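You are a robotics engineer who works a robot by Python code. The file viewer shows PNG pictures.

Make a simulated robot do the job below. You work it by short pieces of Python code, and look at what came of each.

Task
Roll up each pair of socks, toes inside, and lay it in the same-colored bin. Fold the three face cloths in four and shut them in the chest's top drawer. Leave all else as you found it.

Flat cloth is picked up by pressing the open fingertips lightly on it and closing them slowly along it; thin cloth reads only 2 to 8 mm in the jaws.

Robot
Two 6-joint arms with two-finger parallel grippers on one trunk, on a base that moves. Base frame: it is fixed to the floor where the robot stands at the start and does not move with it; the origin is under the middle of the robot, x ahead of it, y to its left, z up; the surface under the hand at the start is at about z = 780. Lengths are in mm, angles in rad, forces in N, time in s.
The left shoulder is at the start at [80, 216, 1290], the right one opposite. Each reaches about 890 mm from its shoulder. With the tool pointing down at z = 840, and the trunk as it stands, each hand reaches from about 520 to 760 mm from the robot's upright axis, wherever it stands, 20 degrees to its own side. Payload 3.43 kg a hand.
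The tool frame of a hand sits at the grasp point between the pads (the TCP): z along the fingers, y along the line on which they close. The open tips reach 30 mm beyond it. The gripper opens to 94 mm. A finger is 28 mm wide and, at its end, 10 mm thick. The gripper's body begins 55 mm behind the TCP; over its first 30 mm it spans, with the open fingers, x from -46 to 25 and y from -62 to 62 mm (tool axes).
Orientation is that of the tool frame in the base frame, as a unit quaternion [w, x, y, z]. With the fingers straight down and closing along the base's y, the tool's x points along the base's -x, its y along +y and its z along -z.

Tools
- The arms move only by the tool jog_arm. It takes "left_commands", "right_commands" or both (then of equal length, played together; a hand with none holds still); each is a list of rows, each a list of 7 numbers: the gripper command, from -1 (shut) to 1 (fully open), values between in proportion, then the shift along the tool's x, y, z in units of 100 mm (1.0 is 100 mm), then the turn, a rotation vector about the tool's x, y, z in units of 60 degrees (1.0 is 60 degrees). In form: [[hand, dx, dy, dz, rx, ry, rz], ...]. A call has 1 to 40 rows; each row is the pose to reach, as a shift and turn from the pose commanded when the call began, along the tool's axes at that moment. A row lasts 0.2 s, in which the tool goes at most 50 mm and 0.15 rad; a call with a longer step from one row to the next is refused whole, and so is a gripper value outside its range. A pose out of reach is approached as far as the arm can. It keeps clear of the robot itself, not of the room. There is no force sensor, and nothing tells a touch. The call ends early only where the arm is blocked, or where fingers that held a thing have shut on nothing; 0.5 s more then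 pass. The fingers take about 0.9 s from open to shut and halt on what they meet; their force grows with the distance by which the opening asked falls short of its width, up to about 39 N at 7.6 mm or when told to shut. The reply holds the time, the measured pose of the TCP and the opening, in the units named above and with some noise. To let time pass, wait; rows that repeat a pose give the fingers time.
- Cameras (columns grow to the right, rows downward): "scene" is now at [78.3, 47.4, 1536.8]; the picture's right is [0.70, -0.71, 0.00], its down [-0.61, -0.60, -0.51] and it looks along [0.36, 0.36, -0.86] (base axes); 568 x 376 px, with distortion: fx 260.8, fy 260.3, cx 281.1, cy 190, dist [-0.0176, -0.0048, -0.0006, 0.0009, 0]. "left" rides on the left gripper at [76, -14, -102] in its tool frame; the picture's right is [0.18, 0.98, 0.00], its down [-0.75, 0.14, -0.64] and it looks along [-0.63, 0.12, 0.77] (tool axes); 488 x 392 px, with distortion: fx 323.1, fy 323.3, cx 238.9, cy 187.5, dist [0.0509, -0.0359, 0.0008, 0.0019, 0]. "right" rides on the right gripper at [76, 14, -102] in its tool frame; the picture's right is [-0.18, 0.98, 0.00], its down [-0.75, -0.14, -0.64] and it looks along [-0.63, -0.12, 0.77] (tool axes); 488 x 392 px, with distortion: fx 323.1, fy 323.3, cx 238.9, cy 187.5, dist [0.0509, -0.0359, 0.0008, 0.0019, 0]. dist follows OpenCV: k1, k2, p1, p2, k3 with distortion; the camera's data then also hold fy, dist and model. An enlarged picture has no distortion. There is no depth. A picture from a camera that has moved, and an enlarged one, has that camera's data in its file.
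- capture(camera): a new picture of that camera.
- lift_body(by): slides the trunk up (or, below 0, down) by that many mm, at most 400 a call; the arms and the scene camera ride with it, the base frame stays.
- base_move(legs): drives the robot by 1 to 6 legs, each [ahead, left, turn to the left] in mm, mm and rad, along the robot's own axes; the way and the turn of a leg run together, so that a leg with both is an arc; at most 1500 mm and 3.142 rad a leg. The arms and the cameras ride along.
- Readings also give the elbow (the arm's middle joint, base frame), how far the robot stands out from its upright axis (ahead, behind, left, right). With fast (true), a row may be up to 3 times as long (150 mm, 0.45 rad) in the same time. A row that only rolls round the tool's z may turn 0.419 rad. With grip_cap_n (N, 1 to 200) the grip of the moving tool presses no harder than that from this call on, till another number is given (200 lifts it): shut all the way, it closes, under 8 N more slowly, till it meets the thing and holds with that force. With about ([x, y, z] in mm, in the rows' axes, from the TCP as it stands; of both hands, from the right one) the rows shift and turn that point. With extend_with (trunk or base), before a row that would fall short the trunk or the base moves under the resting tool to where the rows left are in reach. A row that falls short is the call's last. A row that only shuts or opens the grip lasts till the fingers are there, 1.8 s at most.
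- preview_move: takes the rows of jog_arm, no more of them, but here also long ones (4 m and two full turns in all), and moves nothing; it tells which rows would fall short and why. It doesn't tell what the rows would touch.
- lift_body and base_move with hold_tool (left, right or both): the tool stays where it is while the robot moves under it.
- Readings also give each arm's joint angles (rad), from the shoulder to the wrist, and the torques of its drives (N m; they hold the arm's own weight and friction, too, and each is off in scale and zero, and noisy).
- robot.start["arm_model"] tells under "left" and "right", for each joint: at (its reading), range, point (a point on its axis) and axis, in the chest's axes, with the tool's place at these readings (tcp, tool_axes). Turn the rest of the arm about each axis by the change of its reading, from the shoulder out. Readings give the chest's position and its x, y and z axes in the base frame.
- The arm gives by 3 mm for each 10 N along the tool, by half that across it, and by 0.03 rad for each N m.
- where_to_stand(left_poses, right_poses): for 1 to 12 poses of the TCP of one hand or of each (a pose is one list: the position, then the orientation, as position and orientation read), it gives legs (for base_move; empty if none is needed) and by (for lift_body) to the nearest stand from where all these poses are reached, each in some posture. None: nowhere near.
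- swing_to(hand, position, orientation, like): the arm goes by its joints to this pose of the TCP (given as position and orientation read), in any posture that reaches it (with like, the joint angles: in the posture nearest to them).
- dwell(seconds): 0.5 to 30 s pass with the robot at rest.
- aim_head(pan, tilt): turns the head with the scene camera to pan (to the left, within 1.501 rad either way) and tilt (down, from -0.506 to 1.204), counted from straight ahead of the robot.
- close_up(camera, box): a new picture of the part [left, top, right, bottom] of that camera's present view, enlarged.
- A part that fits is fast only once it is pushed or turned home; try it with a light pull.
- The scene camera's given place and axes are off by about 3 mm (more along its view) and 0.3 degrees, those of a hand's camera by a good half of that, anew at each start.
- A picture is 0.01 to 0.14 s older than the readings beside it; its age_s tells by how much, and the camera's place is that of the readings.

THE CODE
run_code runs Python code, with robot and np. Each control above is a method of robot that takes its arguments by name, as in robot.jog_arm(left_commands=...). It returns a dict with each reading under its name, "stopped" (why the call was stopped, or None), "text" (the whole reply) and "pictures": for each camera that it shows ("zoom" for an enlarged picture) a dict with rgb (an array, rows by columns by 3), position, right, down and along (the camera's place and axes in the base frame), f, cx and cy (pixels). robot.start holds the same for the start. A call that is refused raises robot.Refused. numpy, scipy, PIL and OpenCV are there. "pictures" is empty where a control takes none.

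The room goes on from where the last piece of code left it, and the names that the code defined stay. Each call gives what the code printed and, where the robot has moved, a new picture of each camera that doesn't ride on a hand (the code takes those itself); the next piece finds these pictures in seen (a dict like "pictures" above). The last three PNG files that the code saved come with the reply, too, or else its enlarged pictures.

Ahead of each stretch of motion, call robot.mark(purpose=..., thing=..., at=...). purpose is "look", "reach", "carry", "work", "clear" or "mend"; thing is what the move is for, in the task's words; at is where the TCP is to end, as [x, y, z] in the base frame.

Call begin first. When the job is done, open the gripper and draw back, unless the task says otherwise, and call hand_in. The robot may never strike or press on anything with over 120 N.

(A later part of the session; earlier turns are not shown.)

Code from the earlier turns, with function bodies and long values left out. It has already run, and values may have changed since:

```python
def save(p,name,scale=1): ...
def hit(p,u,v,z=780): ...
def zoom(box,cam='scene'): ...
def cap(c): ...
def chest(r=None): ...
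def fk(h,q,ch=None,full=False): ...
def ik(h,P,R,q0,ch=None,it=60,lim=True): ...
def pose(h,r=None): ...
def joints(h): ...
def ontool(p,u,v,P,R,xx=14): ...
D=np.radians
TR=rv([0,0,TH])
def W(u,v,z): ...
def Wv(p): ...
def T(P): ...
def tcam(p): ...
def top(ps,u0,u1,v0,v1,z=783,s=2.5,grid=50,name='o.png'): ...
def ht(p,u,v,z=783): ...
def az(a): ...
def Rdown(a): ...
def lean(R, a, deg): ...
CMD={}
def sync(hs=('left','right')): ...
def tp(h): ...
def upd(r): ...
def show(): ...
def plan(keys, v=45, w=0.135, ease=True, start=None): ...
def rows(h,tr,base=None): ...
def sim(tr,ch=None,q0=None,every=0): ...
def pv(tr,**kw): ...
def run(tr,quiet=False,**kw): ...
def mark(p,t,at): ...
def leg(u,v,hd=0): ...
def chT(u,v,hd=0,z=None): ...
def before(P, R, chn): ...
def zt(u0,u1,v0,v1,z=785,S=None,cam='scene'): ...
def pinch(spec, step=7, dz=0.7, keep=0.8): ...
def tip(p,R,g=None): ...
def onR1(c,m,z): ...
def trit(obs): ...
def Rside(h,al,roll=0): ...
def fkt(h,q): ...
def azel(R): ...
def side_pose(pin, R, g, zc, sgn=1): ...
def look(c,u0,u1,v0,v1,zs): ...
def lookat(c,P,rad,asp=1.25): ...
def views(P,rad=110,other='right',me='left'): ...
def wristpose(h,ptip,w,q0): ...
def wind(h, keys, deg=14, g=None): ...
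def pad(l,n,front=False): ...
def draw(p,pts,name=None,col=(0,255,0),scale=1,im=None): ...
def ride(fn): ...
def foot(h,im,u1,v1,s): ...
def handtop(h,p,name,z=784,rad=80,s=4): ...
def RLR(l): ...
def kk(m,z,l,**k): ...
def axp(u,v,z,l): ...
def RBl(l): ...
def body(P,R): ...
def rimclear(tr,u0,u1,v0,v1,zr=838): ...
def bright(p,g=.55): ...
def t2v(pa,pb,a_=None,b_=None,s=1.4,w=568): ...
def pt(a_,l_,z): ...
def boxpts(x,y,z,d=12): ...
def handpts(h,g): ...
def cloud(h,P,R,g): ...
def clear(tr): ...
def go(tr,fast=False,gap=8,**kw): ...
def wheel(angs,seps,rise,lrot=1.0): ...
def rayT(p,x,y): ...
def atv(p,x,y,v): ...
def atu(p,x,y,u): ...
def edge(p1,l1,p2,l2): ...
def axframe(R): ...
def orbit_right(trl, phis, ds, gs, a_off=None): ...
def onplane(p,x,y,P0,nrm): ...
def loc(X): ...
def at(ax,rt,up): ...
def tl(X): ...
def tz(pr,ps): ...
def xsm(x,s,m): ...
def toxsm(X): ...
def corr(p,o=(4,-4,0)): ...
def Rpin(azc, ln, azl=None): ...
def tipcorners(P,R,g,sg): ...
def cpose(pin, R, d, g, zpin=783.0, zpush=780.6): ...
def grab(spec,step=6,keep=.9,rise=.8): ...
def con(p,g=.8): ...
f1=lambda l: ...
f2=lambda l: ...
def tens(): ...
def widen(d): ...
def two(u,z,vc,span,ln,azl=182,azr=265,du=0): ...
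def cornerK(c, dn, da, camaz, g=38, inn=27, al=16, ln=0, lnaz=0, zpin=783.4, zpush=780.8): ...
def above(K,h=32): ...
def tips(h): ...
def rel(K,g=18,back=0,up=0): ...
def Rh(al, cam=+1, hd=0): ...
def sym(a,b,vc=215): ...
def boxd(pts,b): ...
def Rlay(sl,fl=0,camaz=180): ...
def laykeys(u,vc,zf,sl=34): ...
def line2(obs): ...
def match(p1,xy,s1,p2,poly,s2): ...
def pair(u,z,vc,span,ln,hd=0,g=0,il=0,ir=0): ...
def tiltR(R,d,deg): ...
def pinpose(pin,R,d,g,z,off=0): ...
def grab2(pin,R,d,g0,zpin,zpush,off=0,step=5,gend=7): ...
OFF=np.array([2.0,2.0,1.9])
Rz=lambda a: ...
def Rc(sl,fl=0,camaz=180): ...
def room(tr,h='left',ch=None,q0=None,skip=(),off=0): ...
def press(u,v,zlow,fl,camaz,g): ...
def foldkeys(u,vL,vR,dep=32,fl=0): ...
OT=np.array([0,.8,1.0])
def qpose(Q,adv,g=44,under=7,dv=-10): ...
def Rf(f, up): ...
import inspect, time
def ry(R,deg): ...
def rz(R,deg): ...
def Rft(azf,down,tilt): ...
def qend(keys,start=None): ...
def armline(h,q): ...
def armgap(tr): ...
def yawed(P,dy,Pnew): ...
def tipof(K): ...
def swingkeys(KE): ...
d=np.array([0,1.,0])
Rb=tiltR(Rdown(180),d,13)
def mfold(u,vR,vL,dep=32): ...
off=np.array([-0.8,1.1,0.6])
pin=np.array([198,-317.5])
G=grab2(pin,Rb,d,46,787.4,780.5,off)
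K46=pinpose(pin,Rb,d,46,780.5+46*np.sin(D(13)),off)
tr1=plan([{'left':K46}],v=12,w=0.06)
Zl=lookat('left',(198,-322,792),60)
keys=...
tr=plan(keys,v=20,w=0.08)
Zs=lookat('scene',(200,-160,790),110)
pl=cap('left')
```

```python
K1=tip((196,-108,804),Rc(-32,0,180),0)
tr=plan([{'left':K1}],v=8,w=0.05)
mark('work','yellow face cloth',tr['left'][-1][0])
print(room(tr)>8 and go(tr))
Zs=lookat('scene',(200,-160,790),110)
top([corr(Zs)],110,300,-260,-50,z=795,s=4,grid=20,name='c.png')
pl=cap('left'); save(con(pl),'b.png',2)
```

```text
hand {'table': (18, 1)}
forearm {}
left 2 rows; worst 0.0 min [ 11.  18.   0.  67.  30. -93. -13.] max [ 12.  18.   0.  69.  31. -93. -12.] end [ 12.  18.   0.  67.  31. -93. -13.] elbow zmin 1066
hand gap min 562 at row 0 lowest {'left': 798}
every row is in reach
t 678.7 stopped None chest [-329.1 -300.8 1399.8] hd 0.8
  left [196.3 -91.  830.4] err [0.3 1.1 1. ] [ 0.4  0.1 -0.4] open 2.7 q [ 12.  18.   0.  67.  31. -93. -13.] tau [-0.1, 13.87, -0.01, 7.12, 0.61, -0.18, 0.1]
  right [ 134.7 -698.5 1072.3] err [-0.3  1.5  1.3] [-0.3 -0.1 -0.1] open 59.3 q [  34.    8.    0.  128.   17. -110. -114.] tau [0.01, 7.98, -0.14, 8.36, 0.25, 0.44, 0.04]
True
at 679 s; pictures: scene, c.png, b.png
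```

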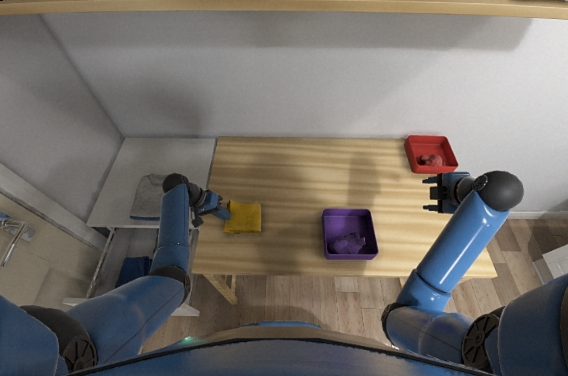

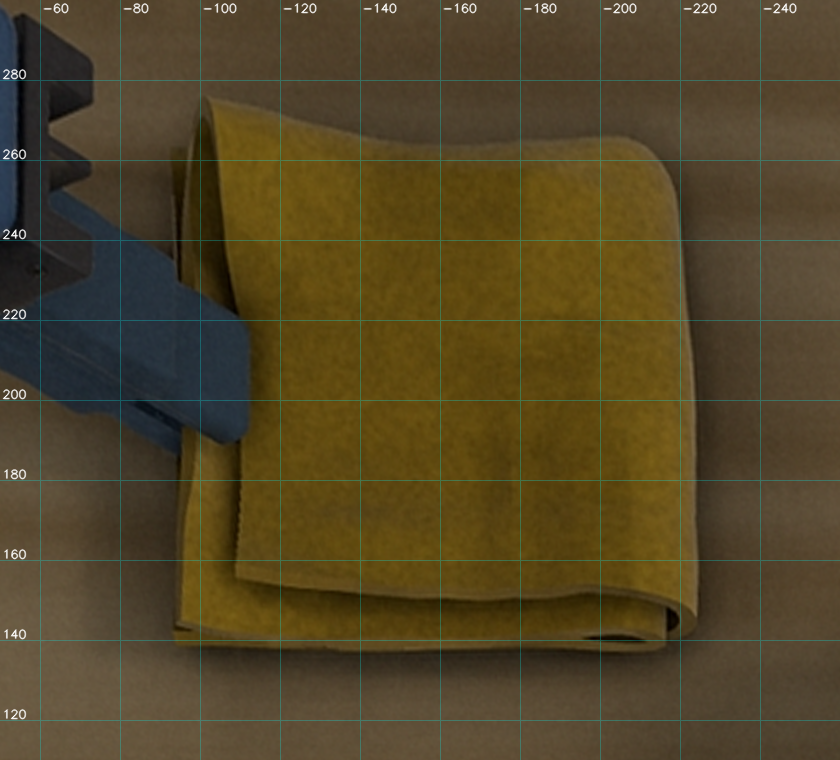

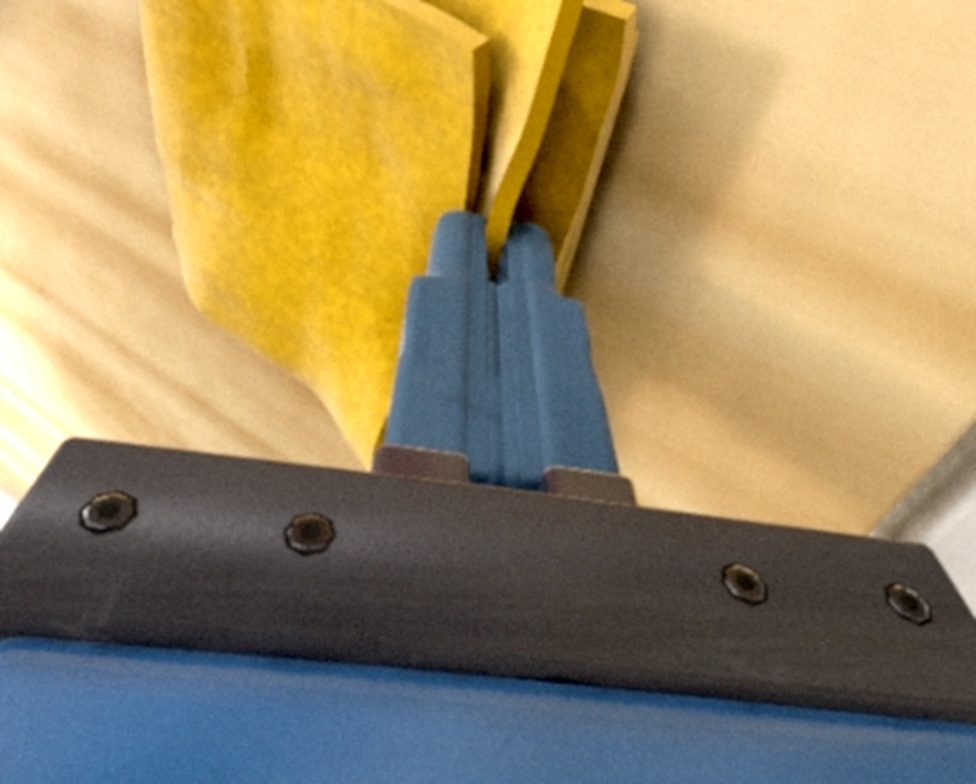

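```python
K0=(CMD['left'][0],CMD['left'][1],0)
k0=rel(K0,18,0,0)
d4=np.array([0,-1.,0]); R4=tiltR(Rdown(180),d4,20)
Kh=pinpose(np.array([185,-112.]),R4,d4,56,794+48,OT)
k1=rel(K0,20,12,0); k1=(k1[0]+[0,10,0],k1[1],20); k2=rel(K0,26,32,0); k2=(k2[0]+[0,16,0],k2[1],28)
tr={'left':[k0,k0]+plan([{'left':k1},{'left':k2},{'left':Kh}],v=14,w=0.06,start={'left':k0})['left']}
print([(np.round(tipof(k)).tolist(),round(float(k[2]))) for k in tr['left']])
mark('clear','yellow face cloth',tr['left'][-1][0])
print(room(tr)>8 and go(tr))
time.sleep(0.5)
Zs=lookat('scene',(200,-160,790),110); save(con(Zs),'a.png',2)
pl=cap('left'); save(con(pl),'b.png',2)
top([corr(Zs)],110,300,-260,-50,z=793,s=4,grid=20,name='c.png')
```

```text
[([196.0, -114.0, 808.0], 18), ([196.0, -114.0, 808.0], 18), ([196.0, -108.0, 811.0], 19), ([196.0, -98.0, 819.0], 20), ([196.0, -88.0, 832.0], 25), ([196.0, -84.0, 837.0], 30), ([195.0, -83.0, 836.0], 37), ([192.0, -83.0, 835.0], 45), ([187.0, -85.0, 833.0], 52), ([185.0, -86.0, 831.0], 56)]
hand {'table': (18, 0)}
forearm {}
left 10 rows; worst 0.0 min [  9.  14.   0.  69.  20. -99. -13.] max [ 14.  18.   0.  81.  31. -93.  -8.] end [  9.  14.   0.  81.  20. -99.  -8.] elbow zmin 1058
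hand gap min 559 at row 9 lowest {'left': 798}
every row is in reach
t 681.1 stopped None chest [-329.3 -301.1 1399.8] hd 0.8
  left [184.9 -74.8 860. ] err [-0.1  1.5  0.4] [ 0.1  0.1 -0.2] open 55.8 q [  9.  14.   0.  81.  20. -99.  -8.] tau [-0.17, 12.8, 0.0, 7.27, 0.4, 0.04, 0.1]
  right [ 134.6 -698.7 1072.3] err [-0.4  1.3  1.3] [-0.3 -0.1 -0.1] open 59.3 q [  34.    8.    0.  128.   17. -110. -114.] tau [-0.12, 8.19, -0.17, 8.39, 0.27, 0.42, 0.04]
True
at 681 s; pictures: scene, a.png, b.png, c.png
```

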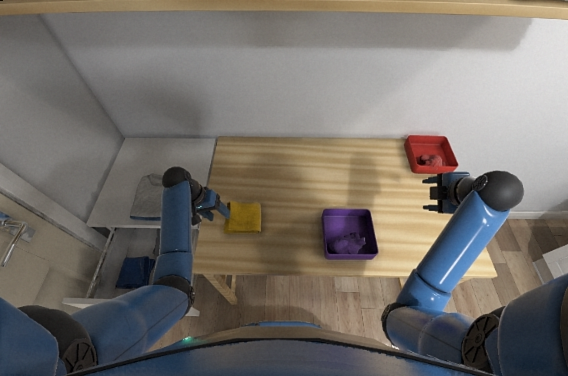

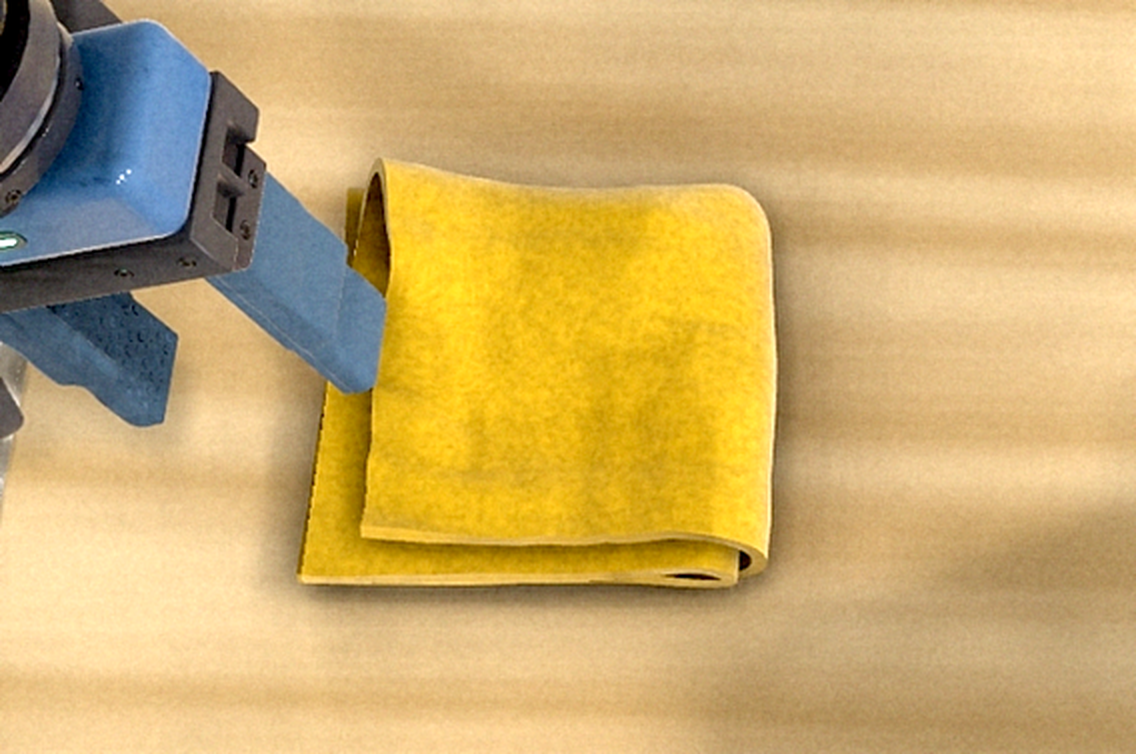

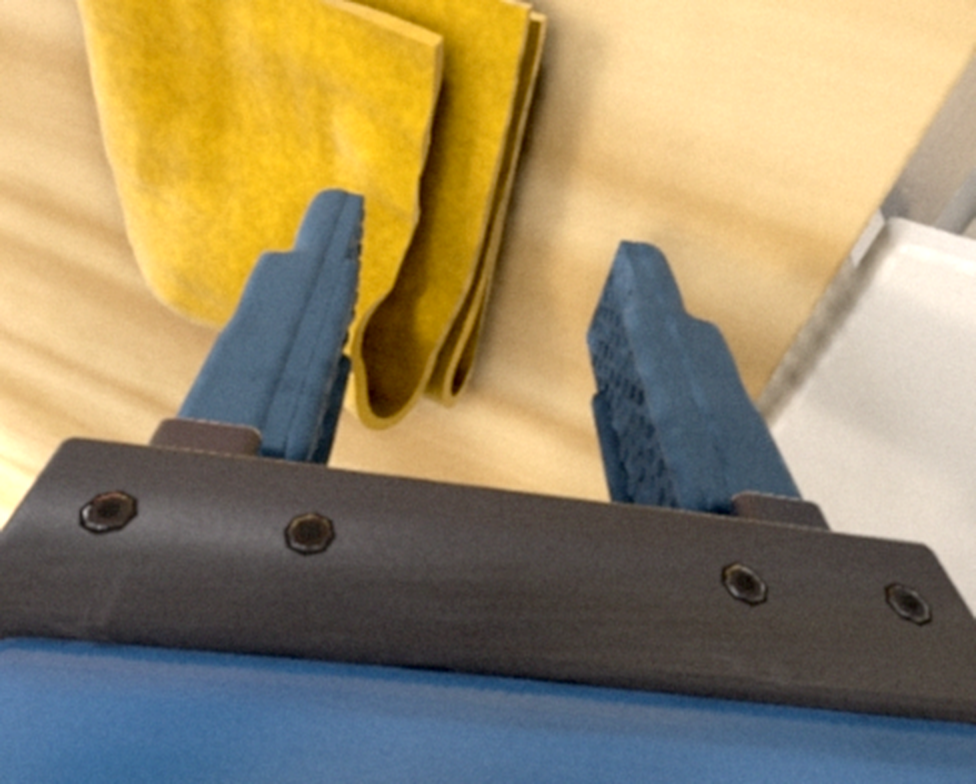

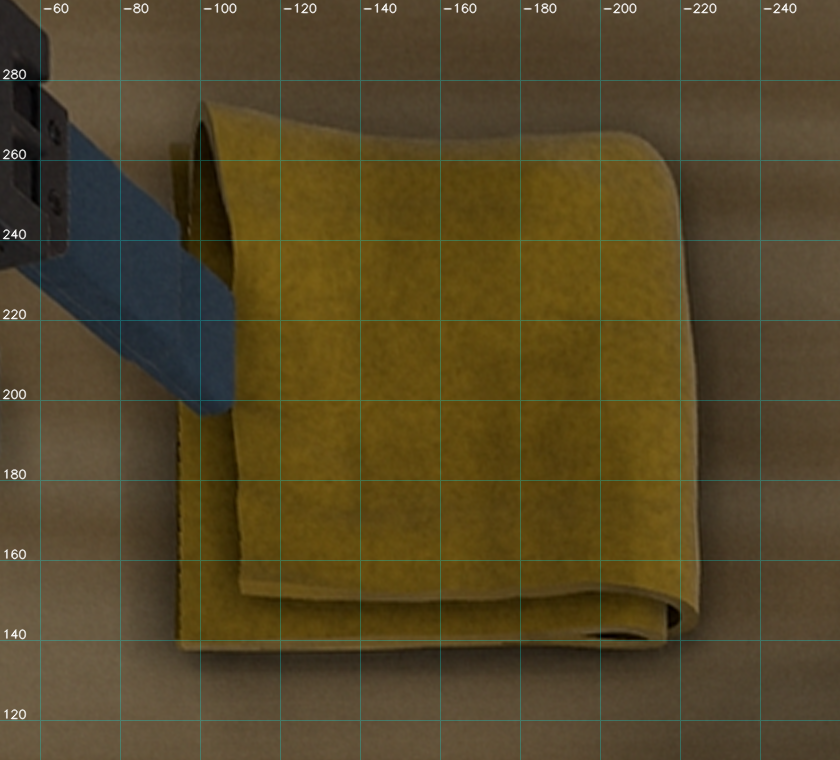

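```python
off=np.array([-0.1,1.4,0.6]); pin=np.array([184,-128.])
G=grab2(pin,R4,d4,56,794,780.5,off,gend=12)
K56=pinpose(pin,R4,d4,56,780.5+56*np.sin(D(20)),off)
Km=pinpose(pin,R4,d4,56,822,off)
tr={'left':plan([{'left':Km},{'left':K56}],v=12,w=0.06)['left']+G[:-1]}
print([(np.round(tipof(k),1).tolist(),round(float(k[2]),1)) for k in tr['left']])
print(room(tr))
mark('reach','yellow face cloth',tr['left'][-1][0])
print(go(tr))
Zs=lookat('scene',(200,-160,790),110); save(con(Zs),'a.png',2)
Zl=lookat('left',(180,-122,797),60); save(con(Zl),'b.png',2)
```

```text
[([184.7, -91.2, 828.2], 56.0), ([184.3, -99.1, 821.2], 56.0), ([184.1, -103.0, 813.3], 56.0), ([184.1, -103.1, 804.5], 56.0), ([184.1, -103.1, 794.7], 56.0), ([184.1, -103.1, 789.5], 56.0), ([184.1, -104.2, 789.1], 51.3), ([184.1, -106.4, 788.3], 46.7), ([184.1, -108.6, 787.5], 42.0), ([184.1, -110.8, 786.7], 37.3), ([184.1, -113.0, 787.4], 32.7), ([184.1, -115.1, 788.2], 28.0), ([184.1, -117.3, 789.0], 23.3), ([184.1, -119.5, 789.8], 18.7), ([184.1, -121.7, 790.6], 14.0), ([184.1, -123.8, 791.3], 9.3), ([184.1, -123.8, 791.3], 4.7), ([184.1, -123.8, 791.3], 0.0), ([184.1, -123.8, 791.3], 0.0), ([184.1, -123.8, 791.3], 0.0)]
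hand {'table': (-4, 5)}
forearm {}
-4
left 20 rows; worst 0.0 min [  4.  14.   0.  73.  20. -98.  -8.] max [  9.  14.   0.  81.  20. -90.  -6.] end [  4.  14.   0.  75.  20. -91.  -6.] elbow zmin 1057
hand gap min 538 at row 15 lowest {'left': 776}
every row is in reach
t 685.4 stopped None chest [-329.4 -301.  1399.8] hd 0.8
  left [ 184.4 -112.3  820.5] err [0.3 1.2 1. ] [ 0.1 -0.1 -0. ] open 13.7 q [  5.  14.   0.  75.  20. -91.  -6.] tau [-0.3, 12.27, 0.02, 6.94, 0.41, 0.01, 0.09]
  right [ 134.7 -699.  1072.6] err [-0.3  1.   1.6] [-0.3 -0.1 -0.1] open 59.3 q [  34.    8.    0.  128.   17. -110. -114.] tau [0.06, 8.03, -0.15, 8.4, 0.26, 0.42, 0.03]
True
at 685 s; pictures: scene, a.png, b.png
```

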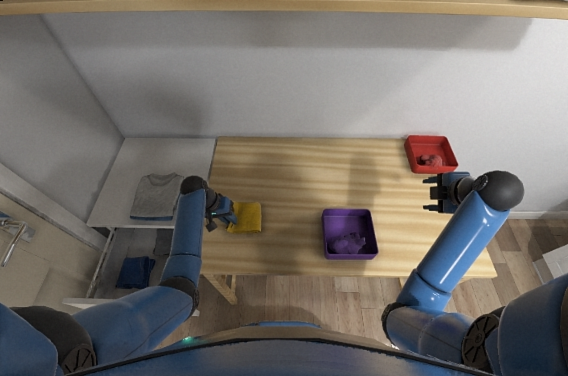

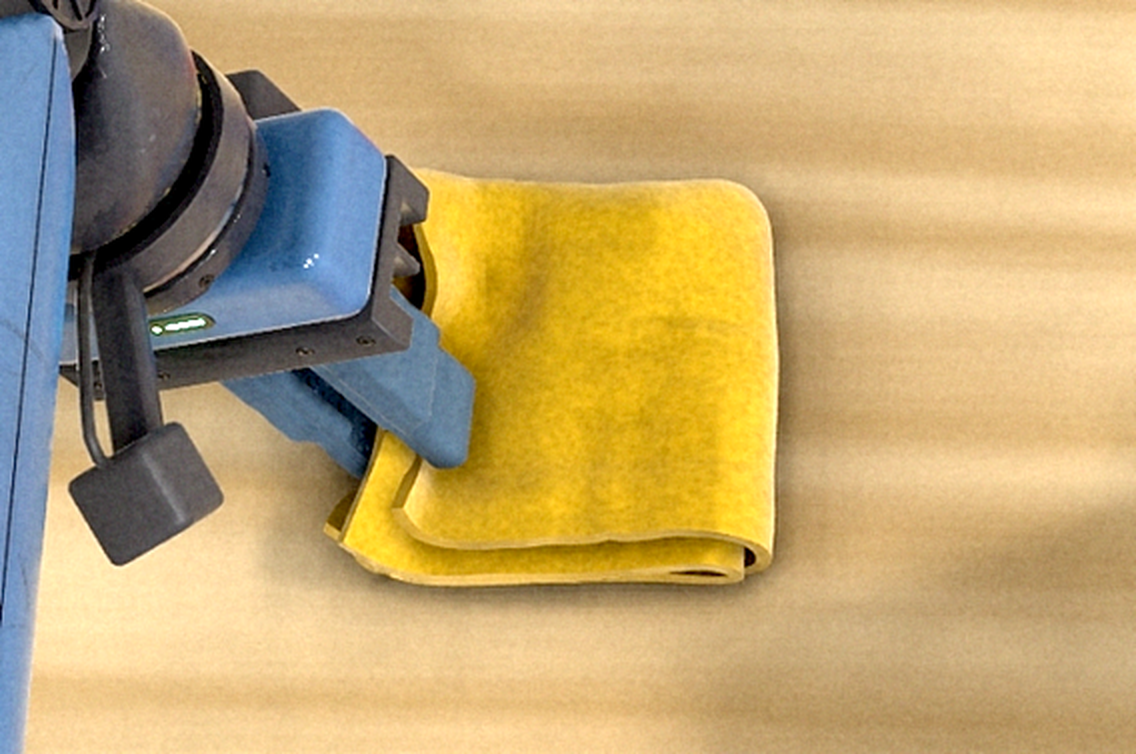

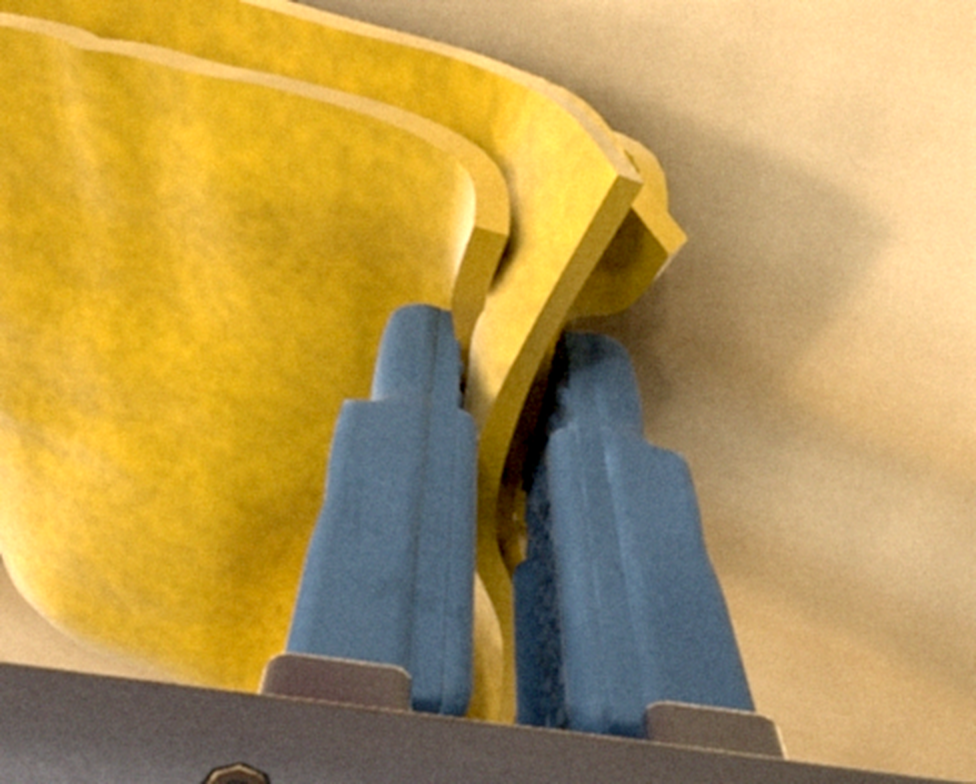

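```python
Zl=lookat('left',(165,-112,795),30); save(bright(Zl),'b.png',2)
Zs=lookat('scene',(160,-115,795),35); save(bright(Zs),'a.png',2)
```

```text
at 685 s; pictures: b.png, a.png
```

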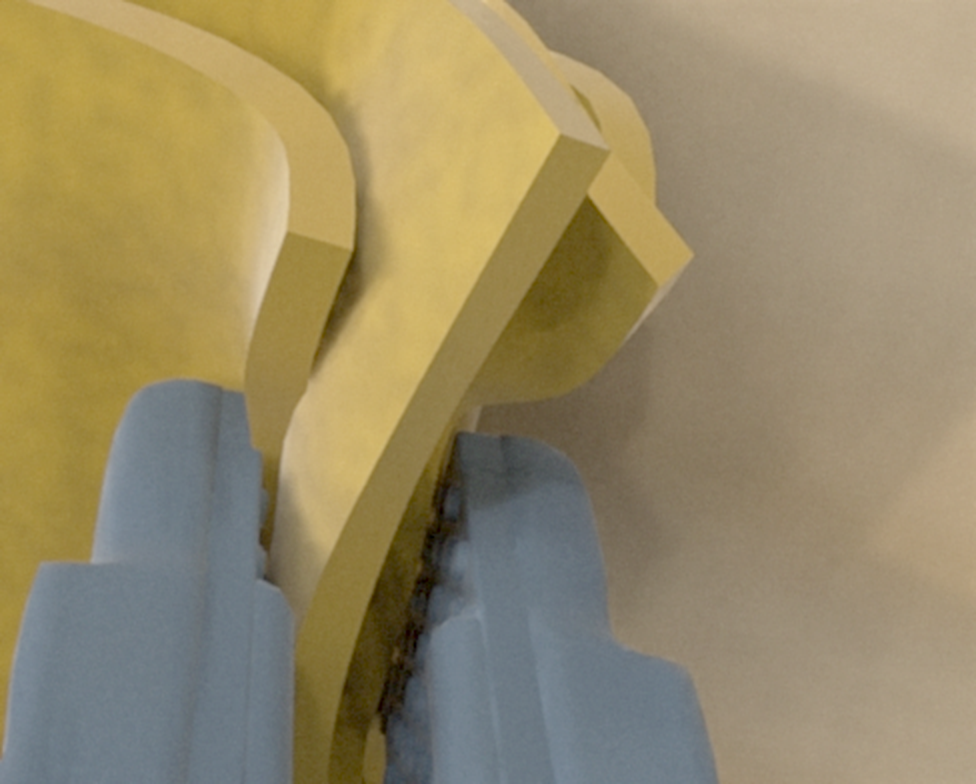

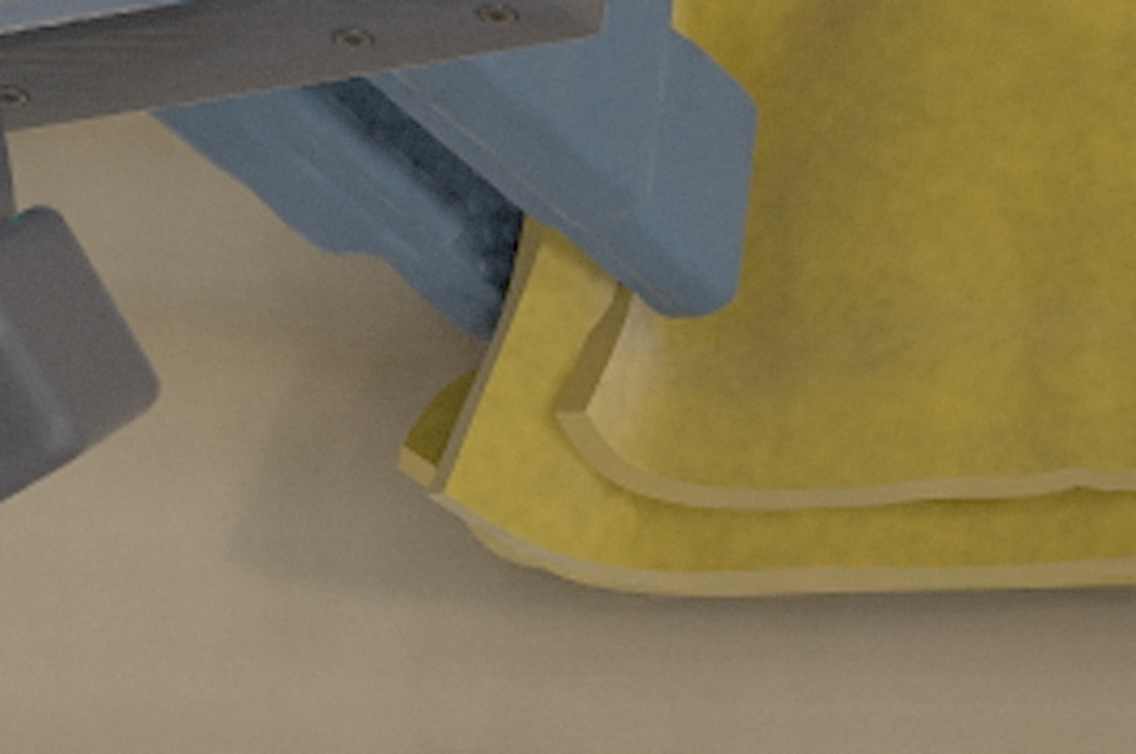

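```python
keys=[{'left':tip((184,-130,825),Rc(-18,0,180),0)},{'left':tip((184,-148,870),Rc(-12,0,180),0)},{'left':tip((180,-150,925),Rc(-6,0,180),0)}]
tr=plan(keys,v=18,w=0.07)
mark('carry','yellow face cloth',tr['left'][-1][0])
print(go(tr))
time.sleep(0.5)
Zs=lookat('scene',(200,-150,870),100); save(con(Zs),'a.png',2)
pl=cap('left'); save(con(pl),'b.png',2)
Zr=lookat('right',(200,-150,870),110); save(con(Zr),'c.png',2)
```

```text
left 9 rows; worst 0.0 min [  -6.   13.    0.   77.    7. -114.   -5.] max [  4.  15.   0.  99.  19. -92.   8.] end [  -6.   15.    0.   99.    7. -114.    8.] elbow zmin 1055
hand gap min 449 at row 8 lowest {'left': 796}
every row is in reach
t 687.6 stopped None chest [-329.2 -300.9 1399.7] hd 0.8
  left [ 179.9 -145.8  955.6] err [-0.1  1.1  0.8] [ 0.   0.1 -0.1] open 8.2 q [  -6.   15.    0.  100.    7. -114.    8.] tau [0.3, 12.74, 0.02, 7.22, 0.13, -0.03, 0.09]
  right [ 134.8 -699.1 1072.5] err [-0.2  0.9  1.5] [-0.2 -0.   0. ] open 59.3 q [  34.    8.    0.  128.   17. -110. -114.] tau [0.08, 8.27, -0.22, 8.12, 0.26, 0.4, 0.04]
True
at 689 s; pictures: scene, a.png, b.png, c.png
```

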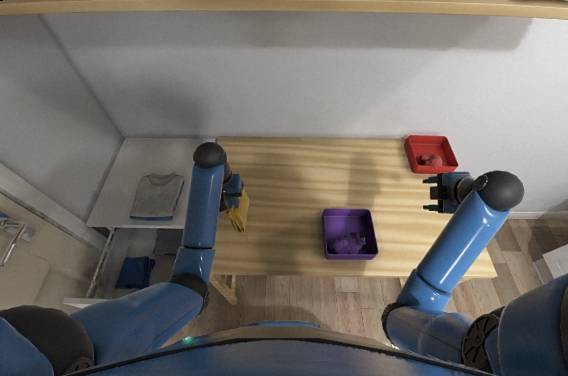

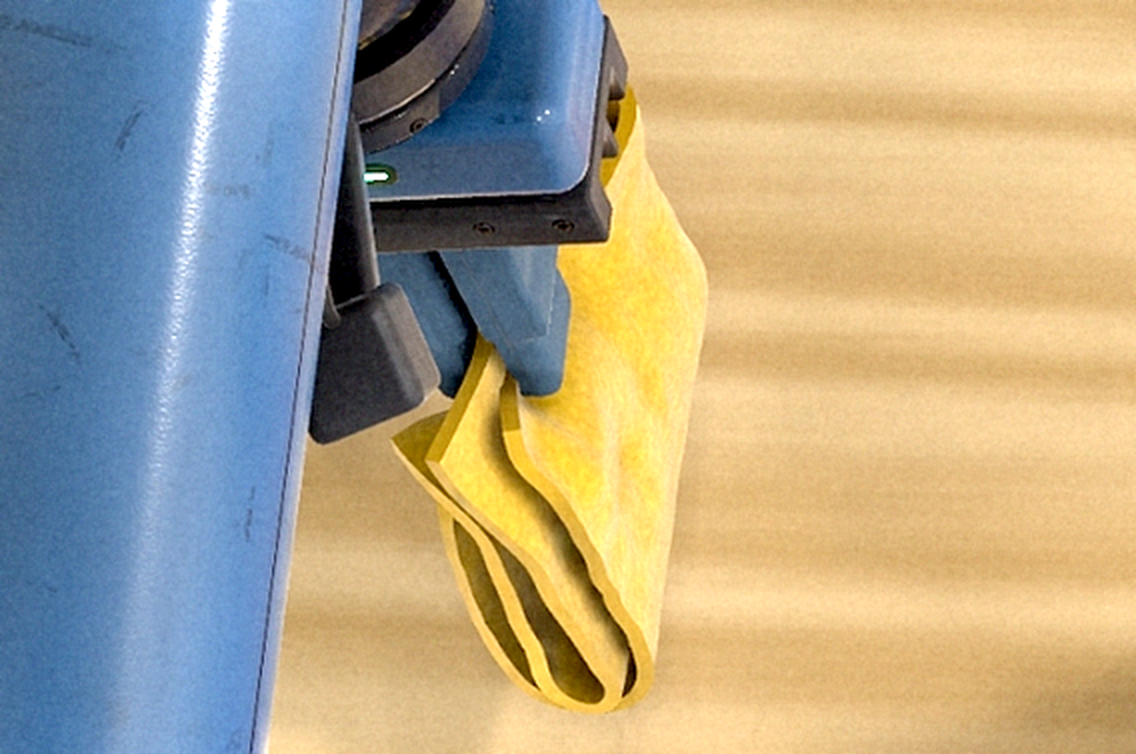

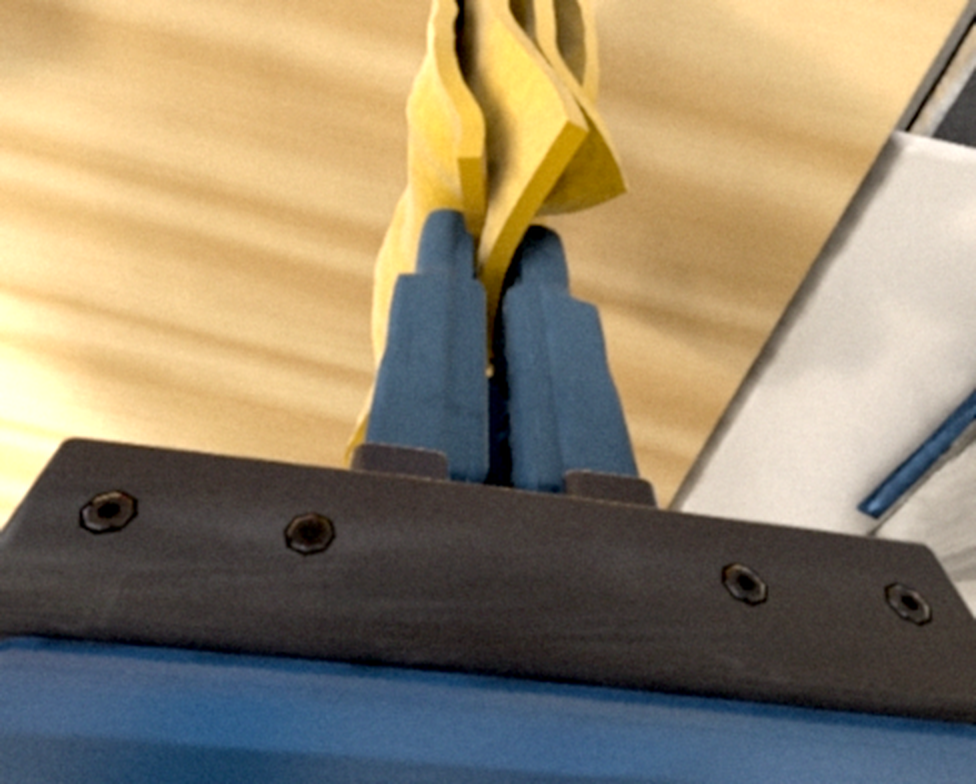

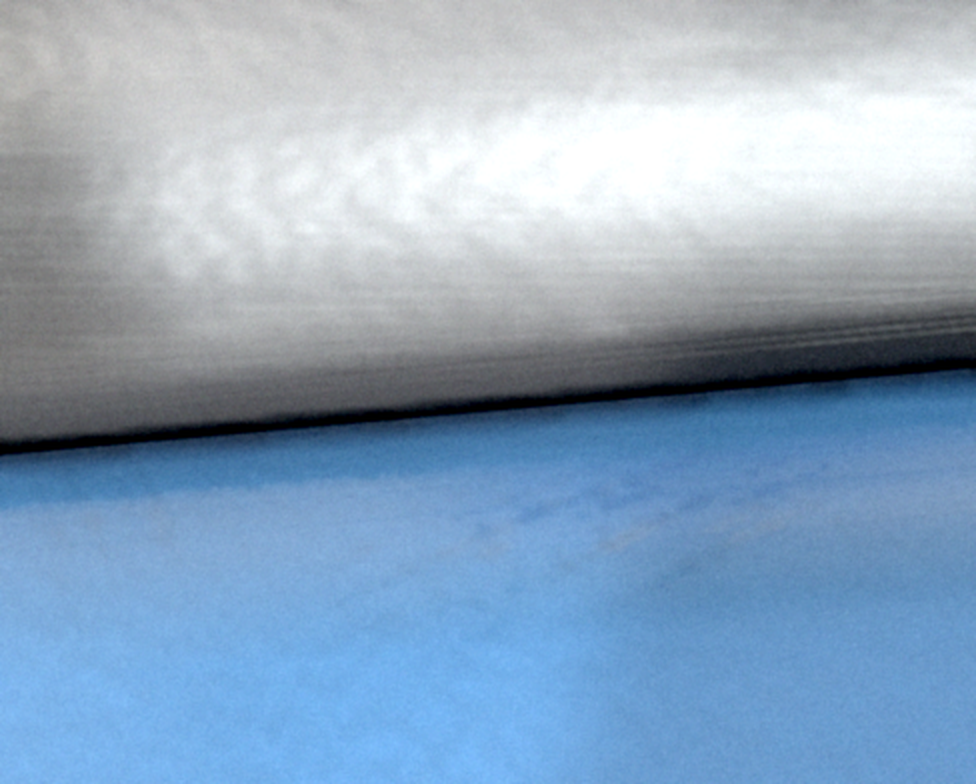

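```python
keys=[{'left':tip((115,-45,912),Rc(2,0,180),0)},{'left':tip((55,60,895),Rc(4,0,180),0)},{'left':tip((42,116,850),Rc(-2,0,180),0)}]
tr=plan(keys,v=30,w=0.08); sim(tr); pv(tr); print(room(tr))
ch=chT(-329.3,-300.9,0.8,1255)
Kst=tip((42,116,705),Rc(-2,0,180),0)
def dk(u,v,z,sl,g=0): return {'left':tip(np.array([u,v,z])-OFF,Rc(sl,0,180),g)}
layk=[dk(42,114,678,-10),dk(42,126,652,-16),dk(42,153,622,-21),dk(42,178,594,-24),dk(42,188,577,-25)]
tr2=plan(layk,v=16,w=0.07,start={'left':Kst})
q0={'left':np.array(ik('left',W(*tr['left'][-1][0]),TR@tr['left'][-1][1],np.array(joints('left')))[0])}
try:
    sim(tr2,ch=ch,q0=q0); print(room(tr2,'left',ch=ch,q0=q0['left']))
except Exception as e:
    print('err',e); sim(tr2,ch=ch); print(room(tr2,'left',ch=ch))
```

```text
left 12 rows; worst 7.9 min [  -5.   -1.    0.  101.   -4. -115.  -35.] max [  34.   14.    0.  116.    6. -106.    7.] end [  34.    1.    0.  104.    2. -106.  -35.] elbow zmin 1037
left hand would fall short: row 3, 4 (row 3: joint 5 at its end (1 is at the shoulder); short by 10.0 mm and 0.017 rad; another posture of the arm reaches the last pose; with extend_with the robot looks for a place from which the rows are in reach)
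hand {}
forearm {}
122
left 12 rows; worst 0.0 min [  35.    2.    0.   41.    3. -106.  -55.] max [ 51.  26.   0. 102.  15. -87. -35.] end [ 51.  26.   0.  41.  15. -87. -55.] elbow zmin 894
hand {'panel': (26, 5), 'railR': (38, 1), 'floor': (8, 11)}
forearm {'panel': (48, 11)}
8
at 689 s; pictures: scene
```

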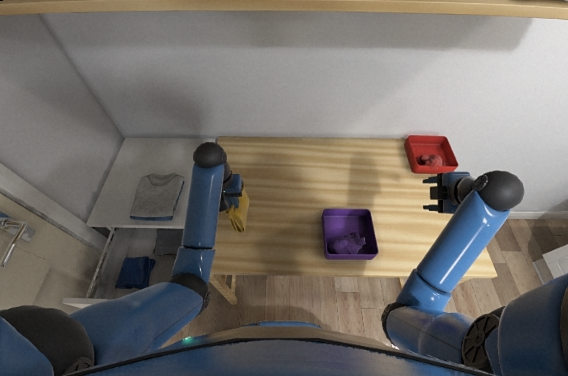

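```python
keys=[{'left':tip((122,-48,910),Rc(0,7,180),0)},{'left':tip((60,58,893),Rc(3,6,180),0)},{'left':tip((42,116,850),Rc(-2,0,180),0)}]
tr=plan(keys,v=28,w=0.07)
mark('carry','yellow face cloth',tr['left'][-1][0])
ok=room(tr)>8 and go(tr); print(ok)
Zs=lookat('scene',(60,160,650),220); save(con(Zs),'a.png',2)
pl=cap('left'); save(con(pl),'b.png',2)
```

```text
hand {}
forearm {}
left 13 rows; worst 0.0 min [  -5.   -4.    0.  102.   -0. -114.  -35.] max [  34.   14.    0.  118.    6. -106.    7.] end [  34.    1.    0.  104.    2. -106.  -35.] elbow zmin 1036
hand gap min 458 at row 0 lowest {'left': 850}
every row is in reach
t 692.2 stopped None chest [-329.4 -300.9 1399.8] hd 0.8
  left [ 42.3 118.7 880.9] err [0.3 1.7 0.9] [ 0.  -0.  -0.2] open 8.2 q [  35.    1.    0.  104.    2. -106.  -35.] tau [-0.32, 8.62, 0.06, 7.7, -0.15, -0.06, 0.08]
  right [ 134.6 -699.  1072.6] err [-0.4  1.   1.6] [-0.2 -0.1 -0. ] open 59.3 q [  34.    8.    0.  128.   17. -110. -114.] tau [-0.12, 7.83, -0.26, 8.29, 0.22, 0.45, 0.03]
True
at 693 s; pictures: scene, a.png, b.png
```

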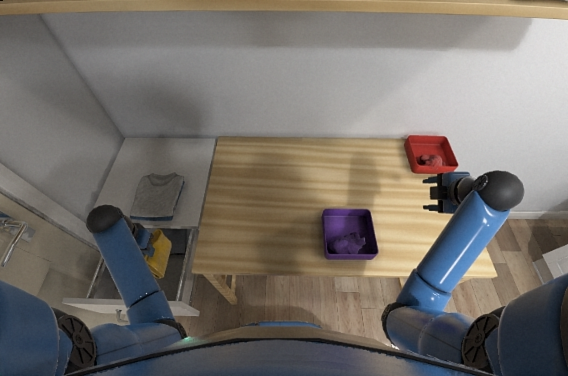

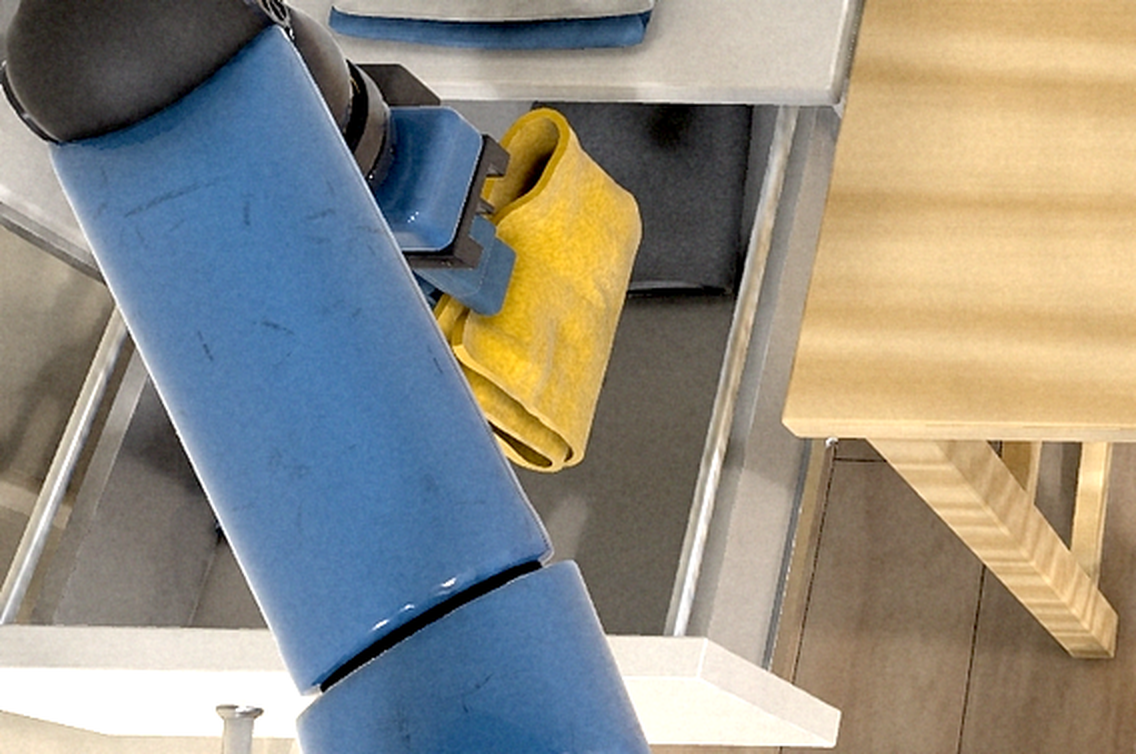

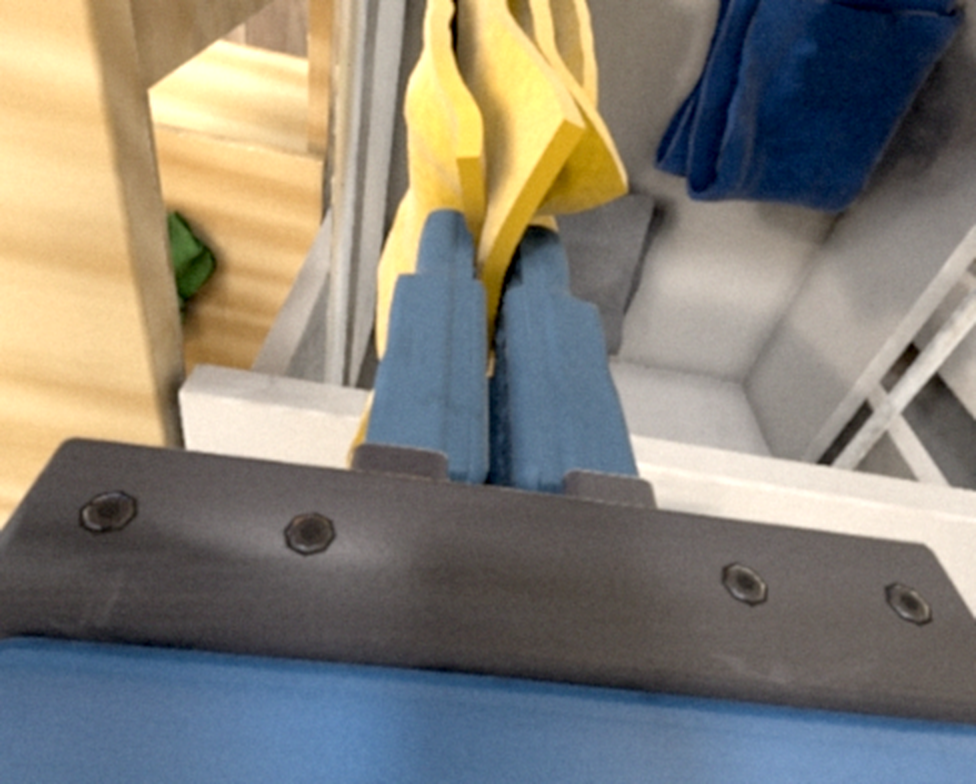

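```python
Zg=zoom([40,70,150,180],'left'); save(bright(Zg),'a.png',2)
Zg2=zoom([0,0,200,200],'left'); save(bright(Zg2),'b.png',2)
for z in (0,150,250,400): print(z,np.round(ht(pl,190/2,260/2,z)) if False else np.round(T(hit(pl,190/2,260/2,z))))
print(T(pl['position']))
```

```text
0 [ 623. -316.    0.]
150 [ 523. -252.  150.]
250 [ 456. -209.  250.]
400 [ 356. -144.  400.]
[-33.7 107.6 984.2]
at 693 s; pictures: a.png, b.png
```

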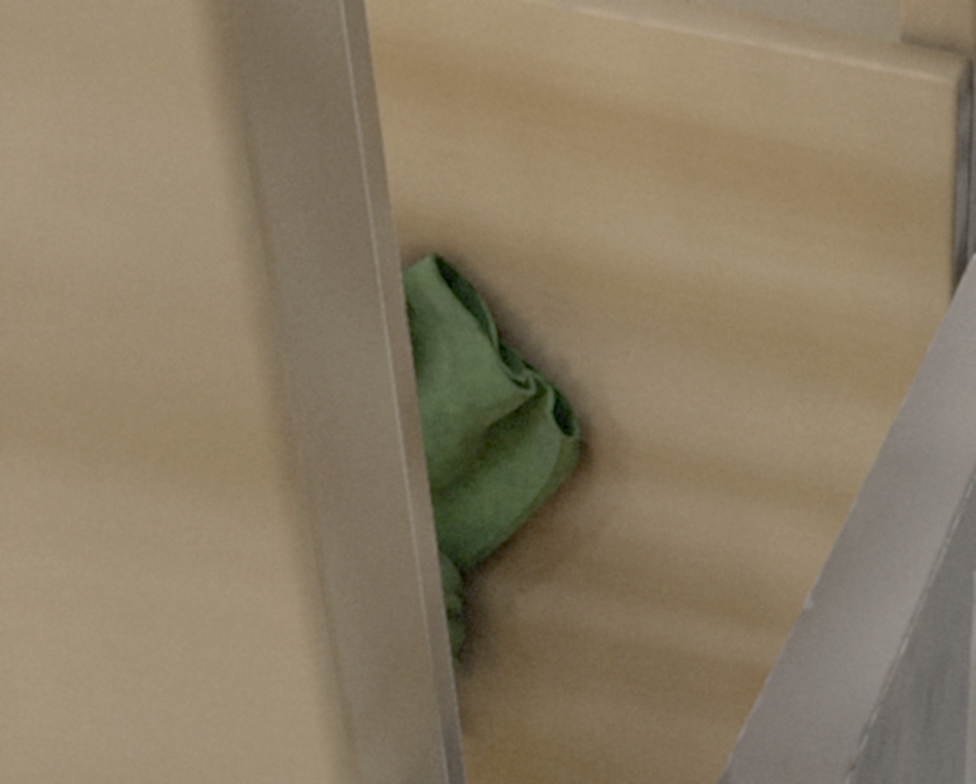

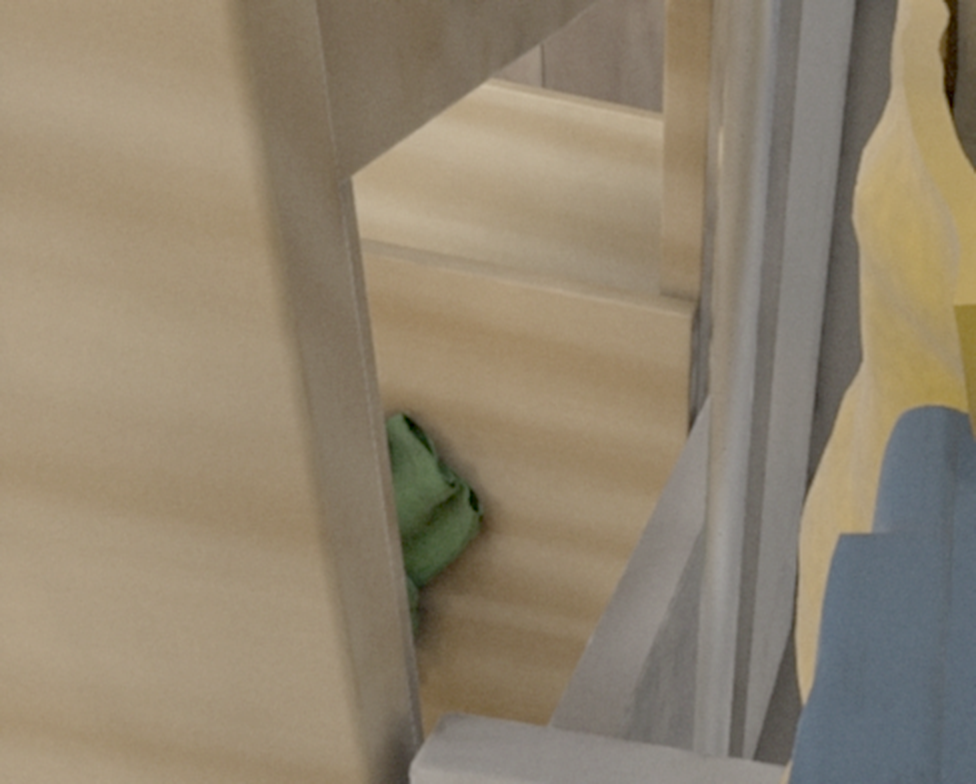

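```python
import cv2
pics=[]
def walk(o,name,dep=0):
    if isinstance(o,dict):
        if 'rgb' in o and 'position' in o: pics.append((name,o)); return
        if dep<3:
            for k,v in list(o.items()):
                if isinstance(v,(dict,list,tuple)): walk(v,f'{name}.{k}',dep+1)
    elif isinstance(o,(list,tuple)) and dep<3 and len(o)<50:
        for i,v in enumerate(o):
            if isinstance(v,(dict,list,tuple)): walk(v,f'{name}[{i}]',dep+1)
for k,v in list(globals().items()):
    if k not in ('pics','__builtins__'): walk(v,k)
walk(robot.start,'start')
res=[]
for n,p in pics:
    a=np.asarray(p['rgb']).astype(int); m=(a[...,1]>a[...,0]+12)&(a[...,1]>a[...,2]+15)
    if m.sum()>25: res.append((int(m.sum()),n,np.round(np.argwhere(m).mean(0)).tolist(),np.round(T(p['position'])).tolist()))
print(len(pics)); 
for r_ in sorted(res,reverse=True)[:15]: print(r_)
```

```text
99
(500, 'Zg', [189.0, 236.0], [-34.0, 108.0, 984.0])
(253, 'pl', [127.0, 93.0], [-34.0, 108.0, 984.0])
(193, 'Zg2', [240.0, 212.0], [-34.0, 108.0, 984.0])
(157, 'start.pictures.left', [188.0, 4.0], [-103.0, 223.0, 912.0])
(157, 'ST.r.pictures.left', [188.0, 4.0], [-103.0, 223.0, 912.0])
(66, 'ZR', [368.0, 342.0], [180.0, -631.0, 1012.0])
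(51, 'S1', [340.0, 188.0], [-232.0, -241.0, 1619.0])
(38, 'seen.scene', [339.0, 188.0], [-230.0, -299.0, 1649.0])
at 693 s; pictures: none, as the robot has not moved
```

```python
p0=robot.start['pictures']['left']; save(p0['rgb'],'a.png',2)
print(trit([(pl,190/2,260/2),(p0,4,188)]))
save(robot.start['pictures']['scene']['rgb'],'b.png',2); save(robot.start['pictures']['right']['rgb'],'c.png',2)
```

```text
(array([172.4, -49.5, 625.6]), array([28.8, 28.8]))
at 693 s; pictures: a.png, b.png, c.png
```

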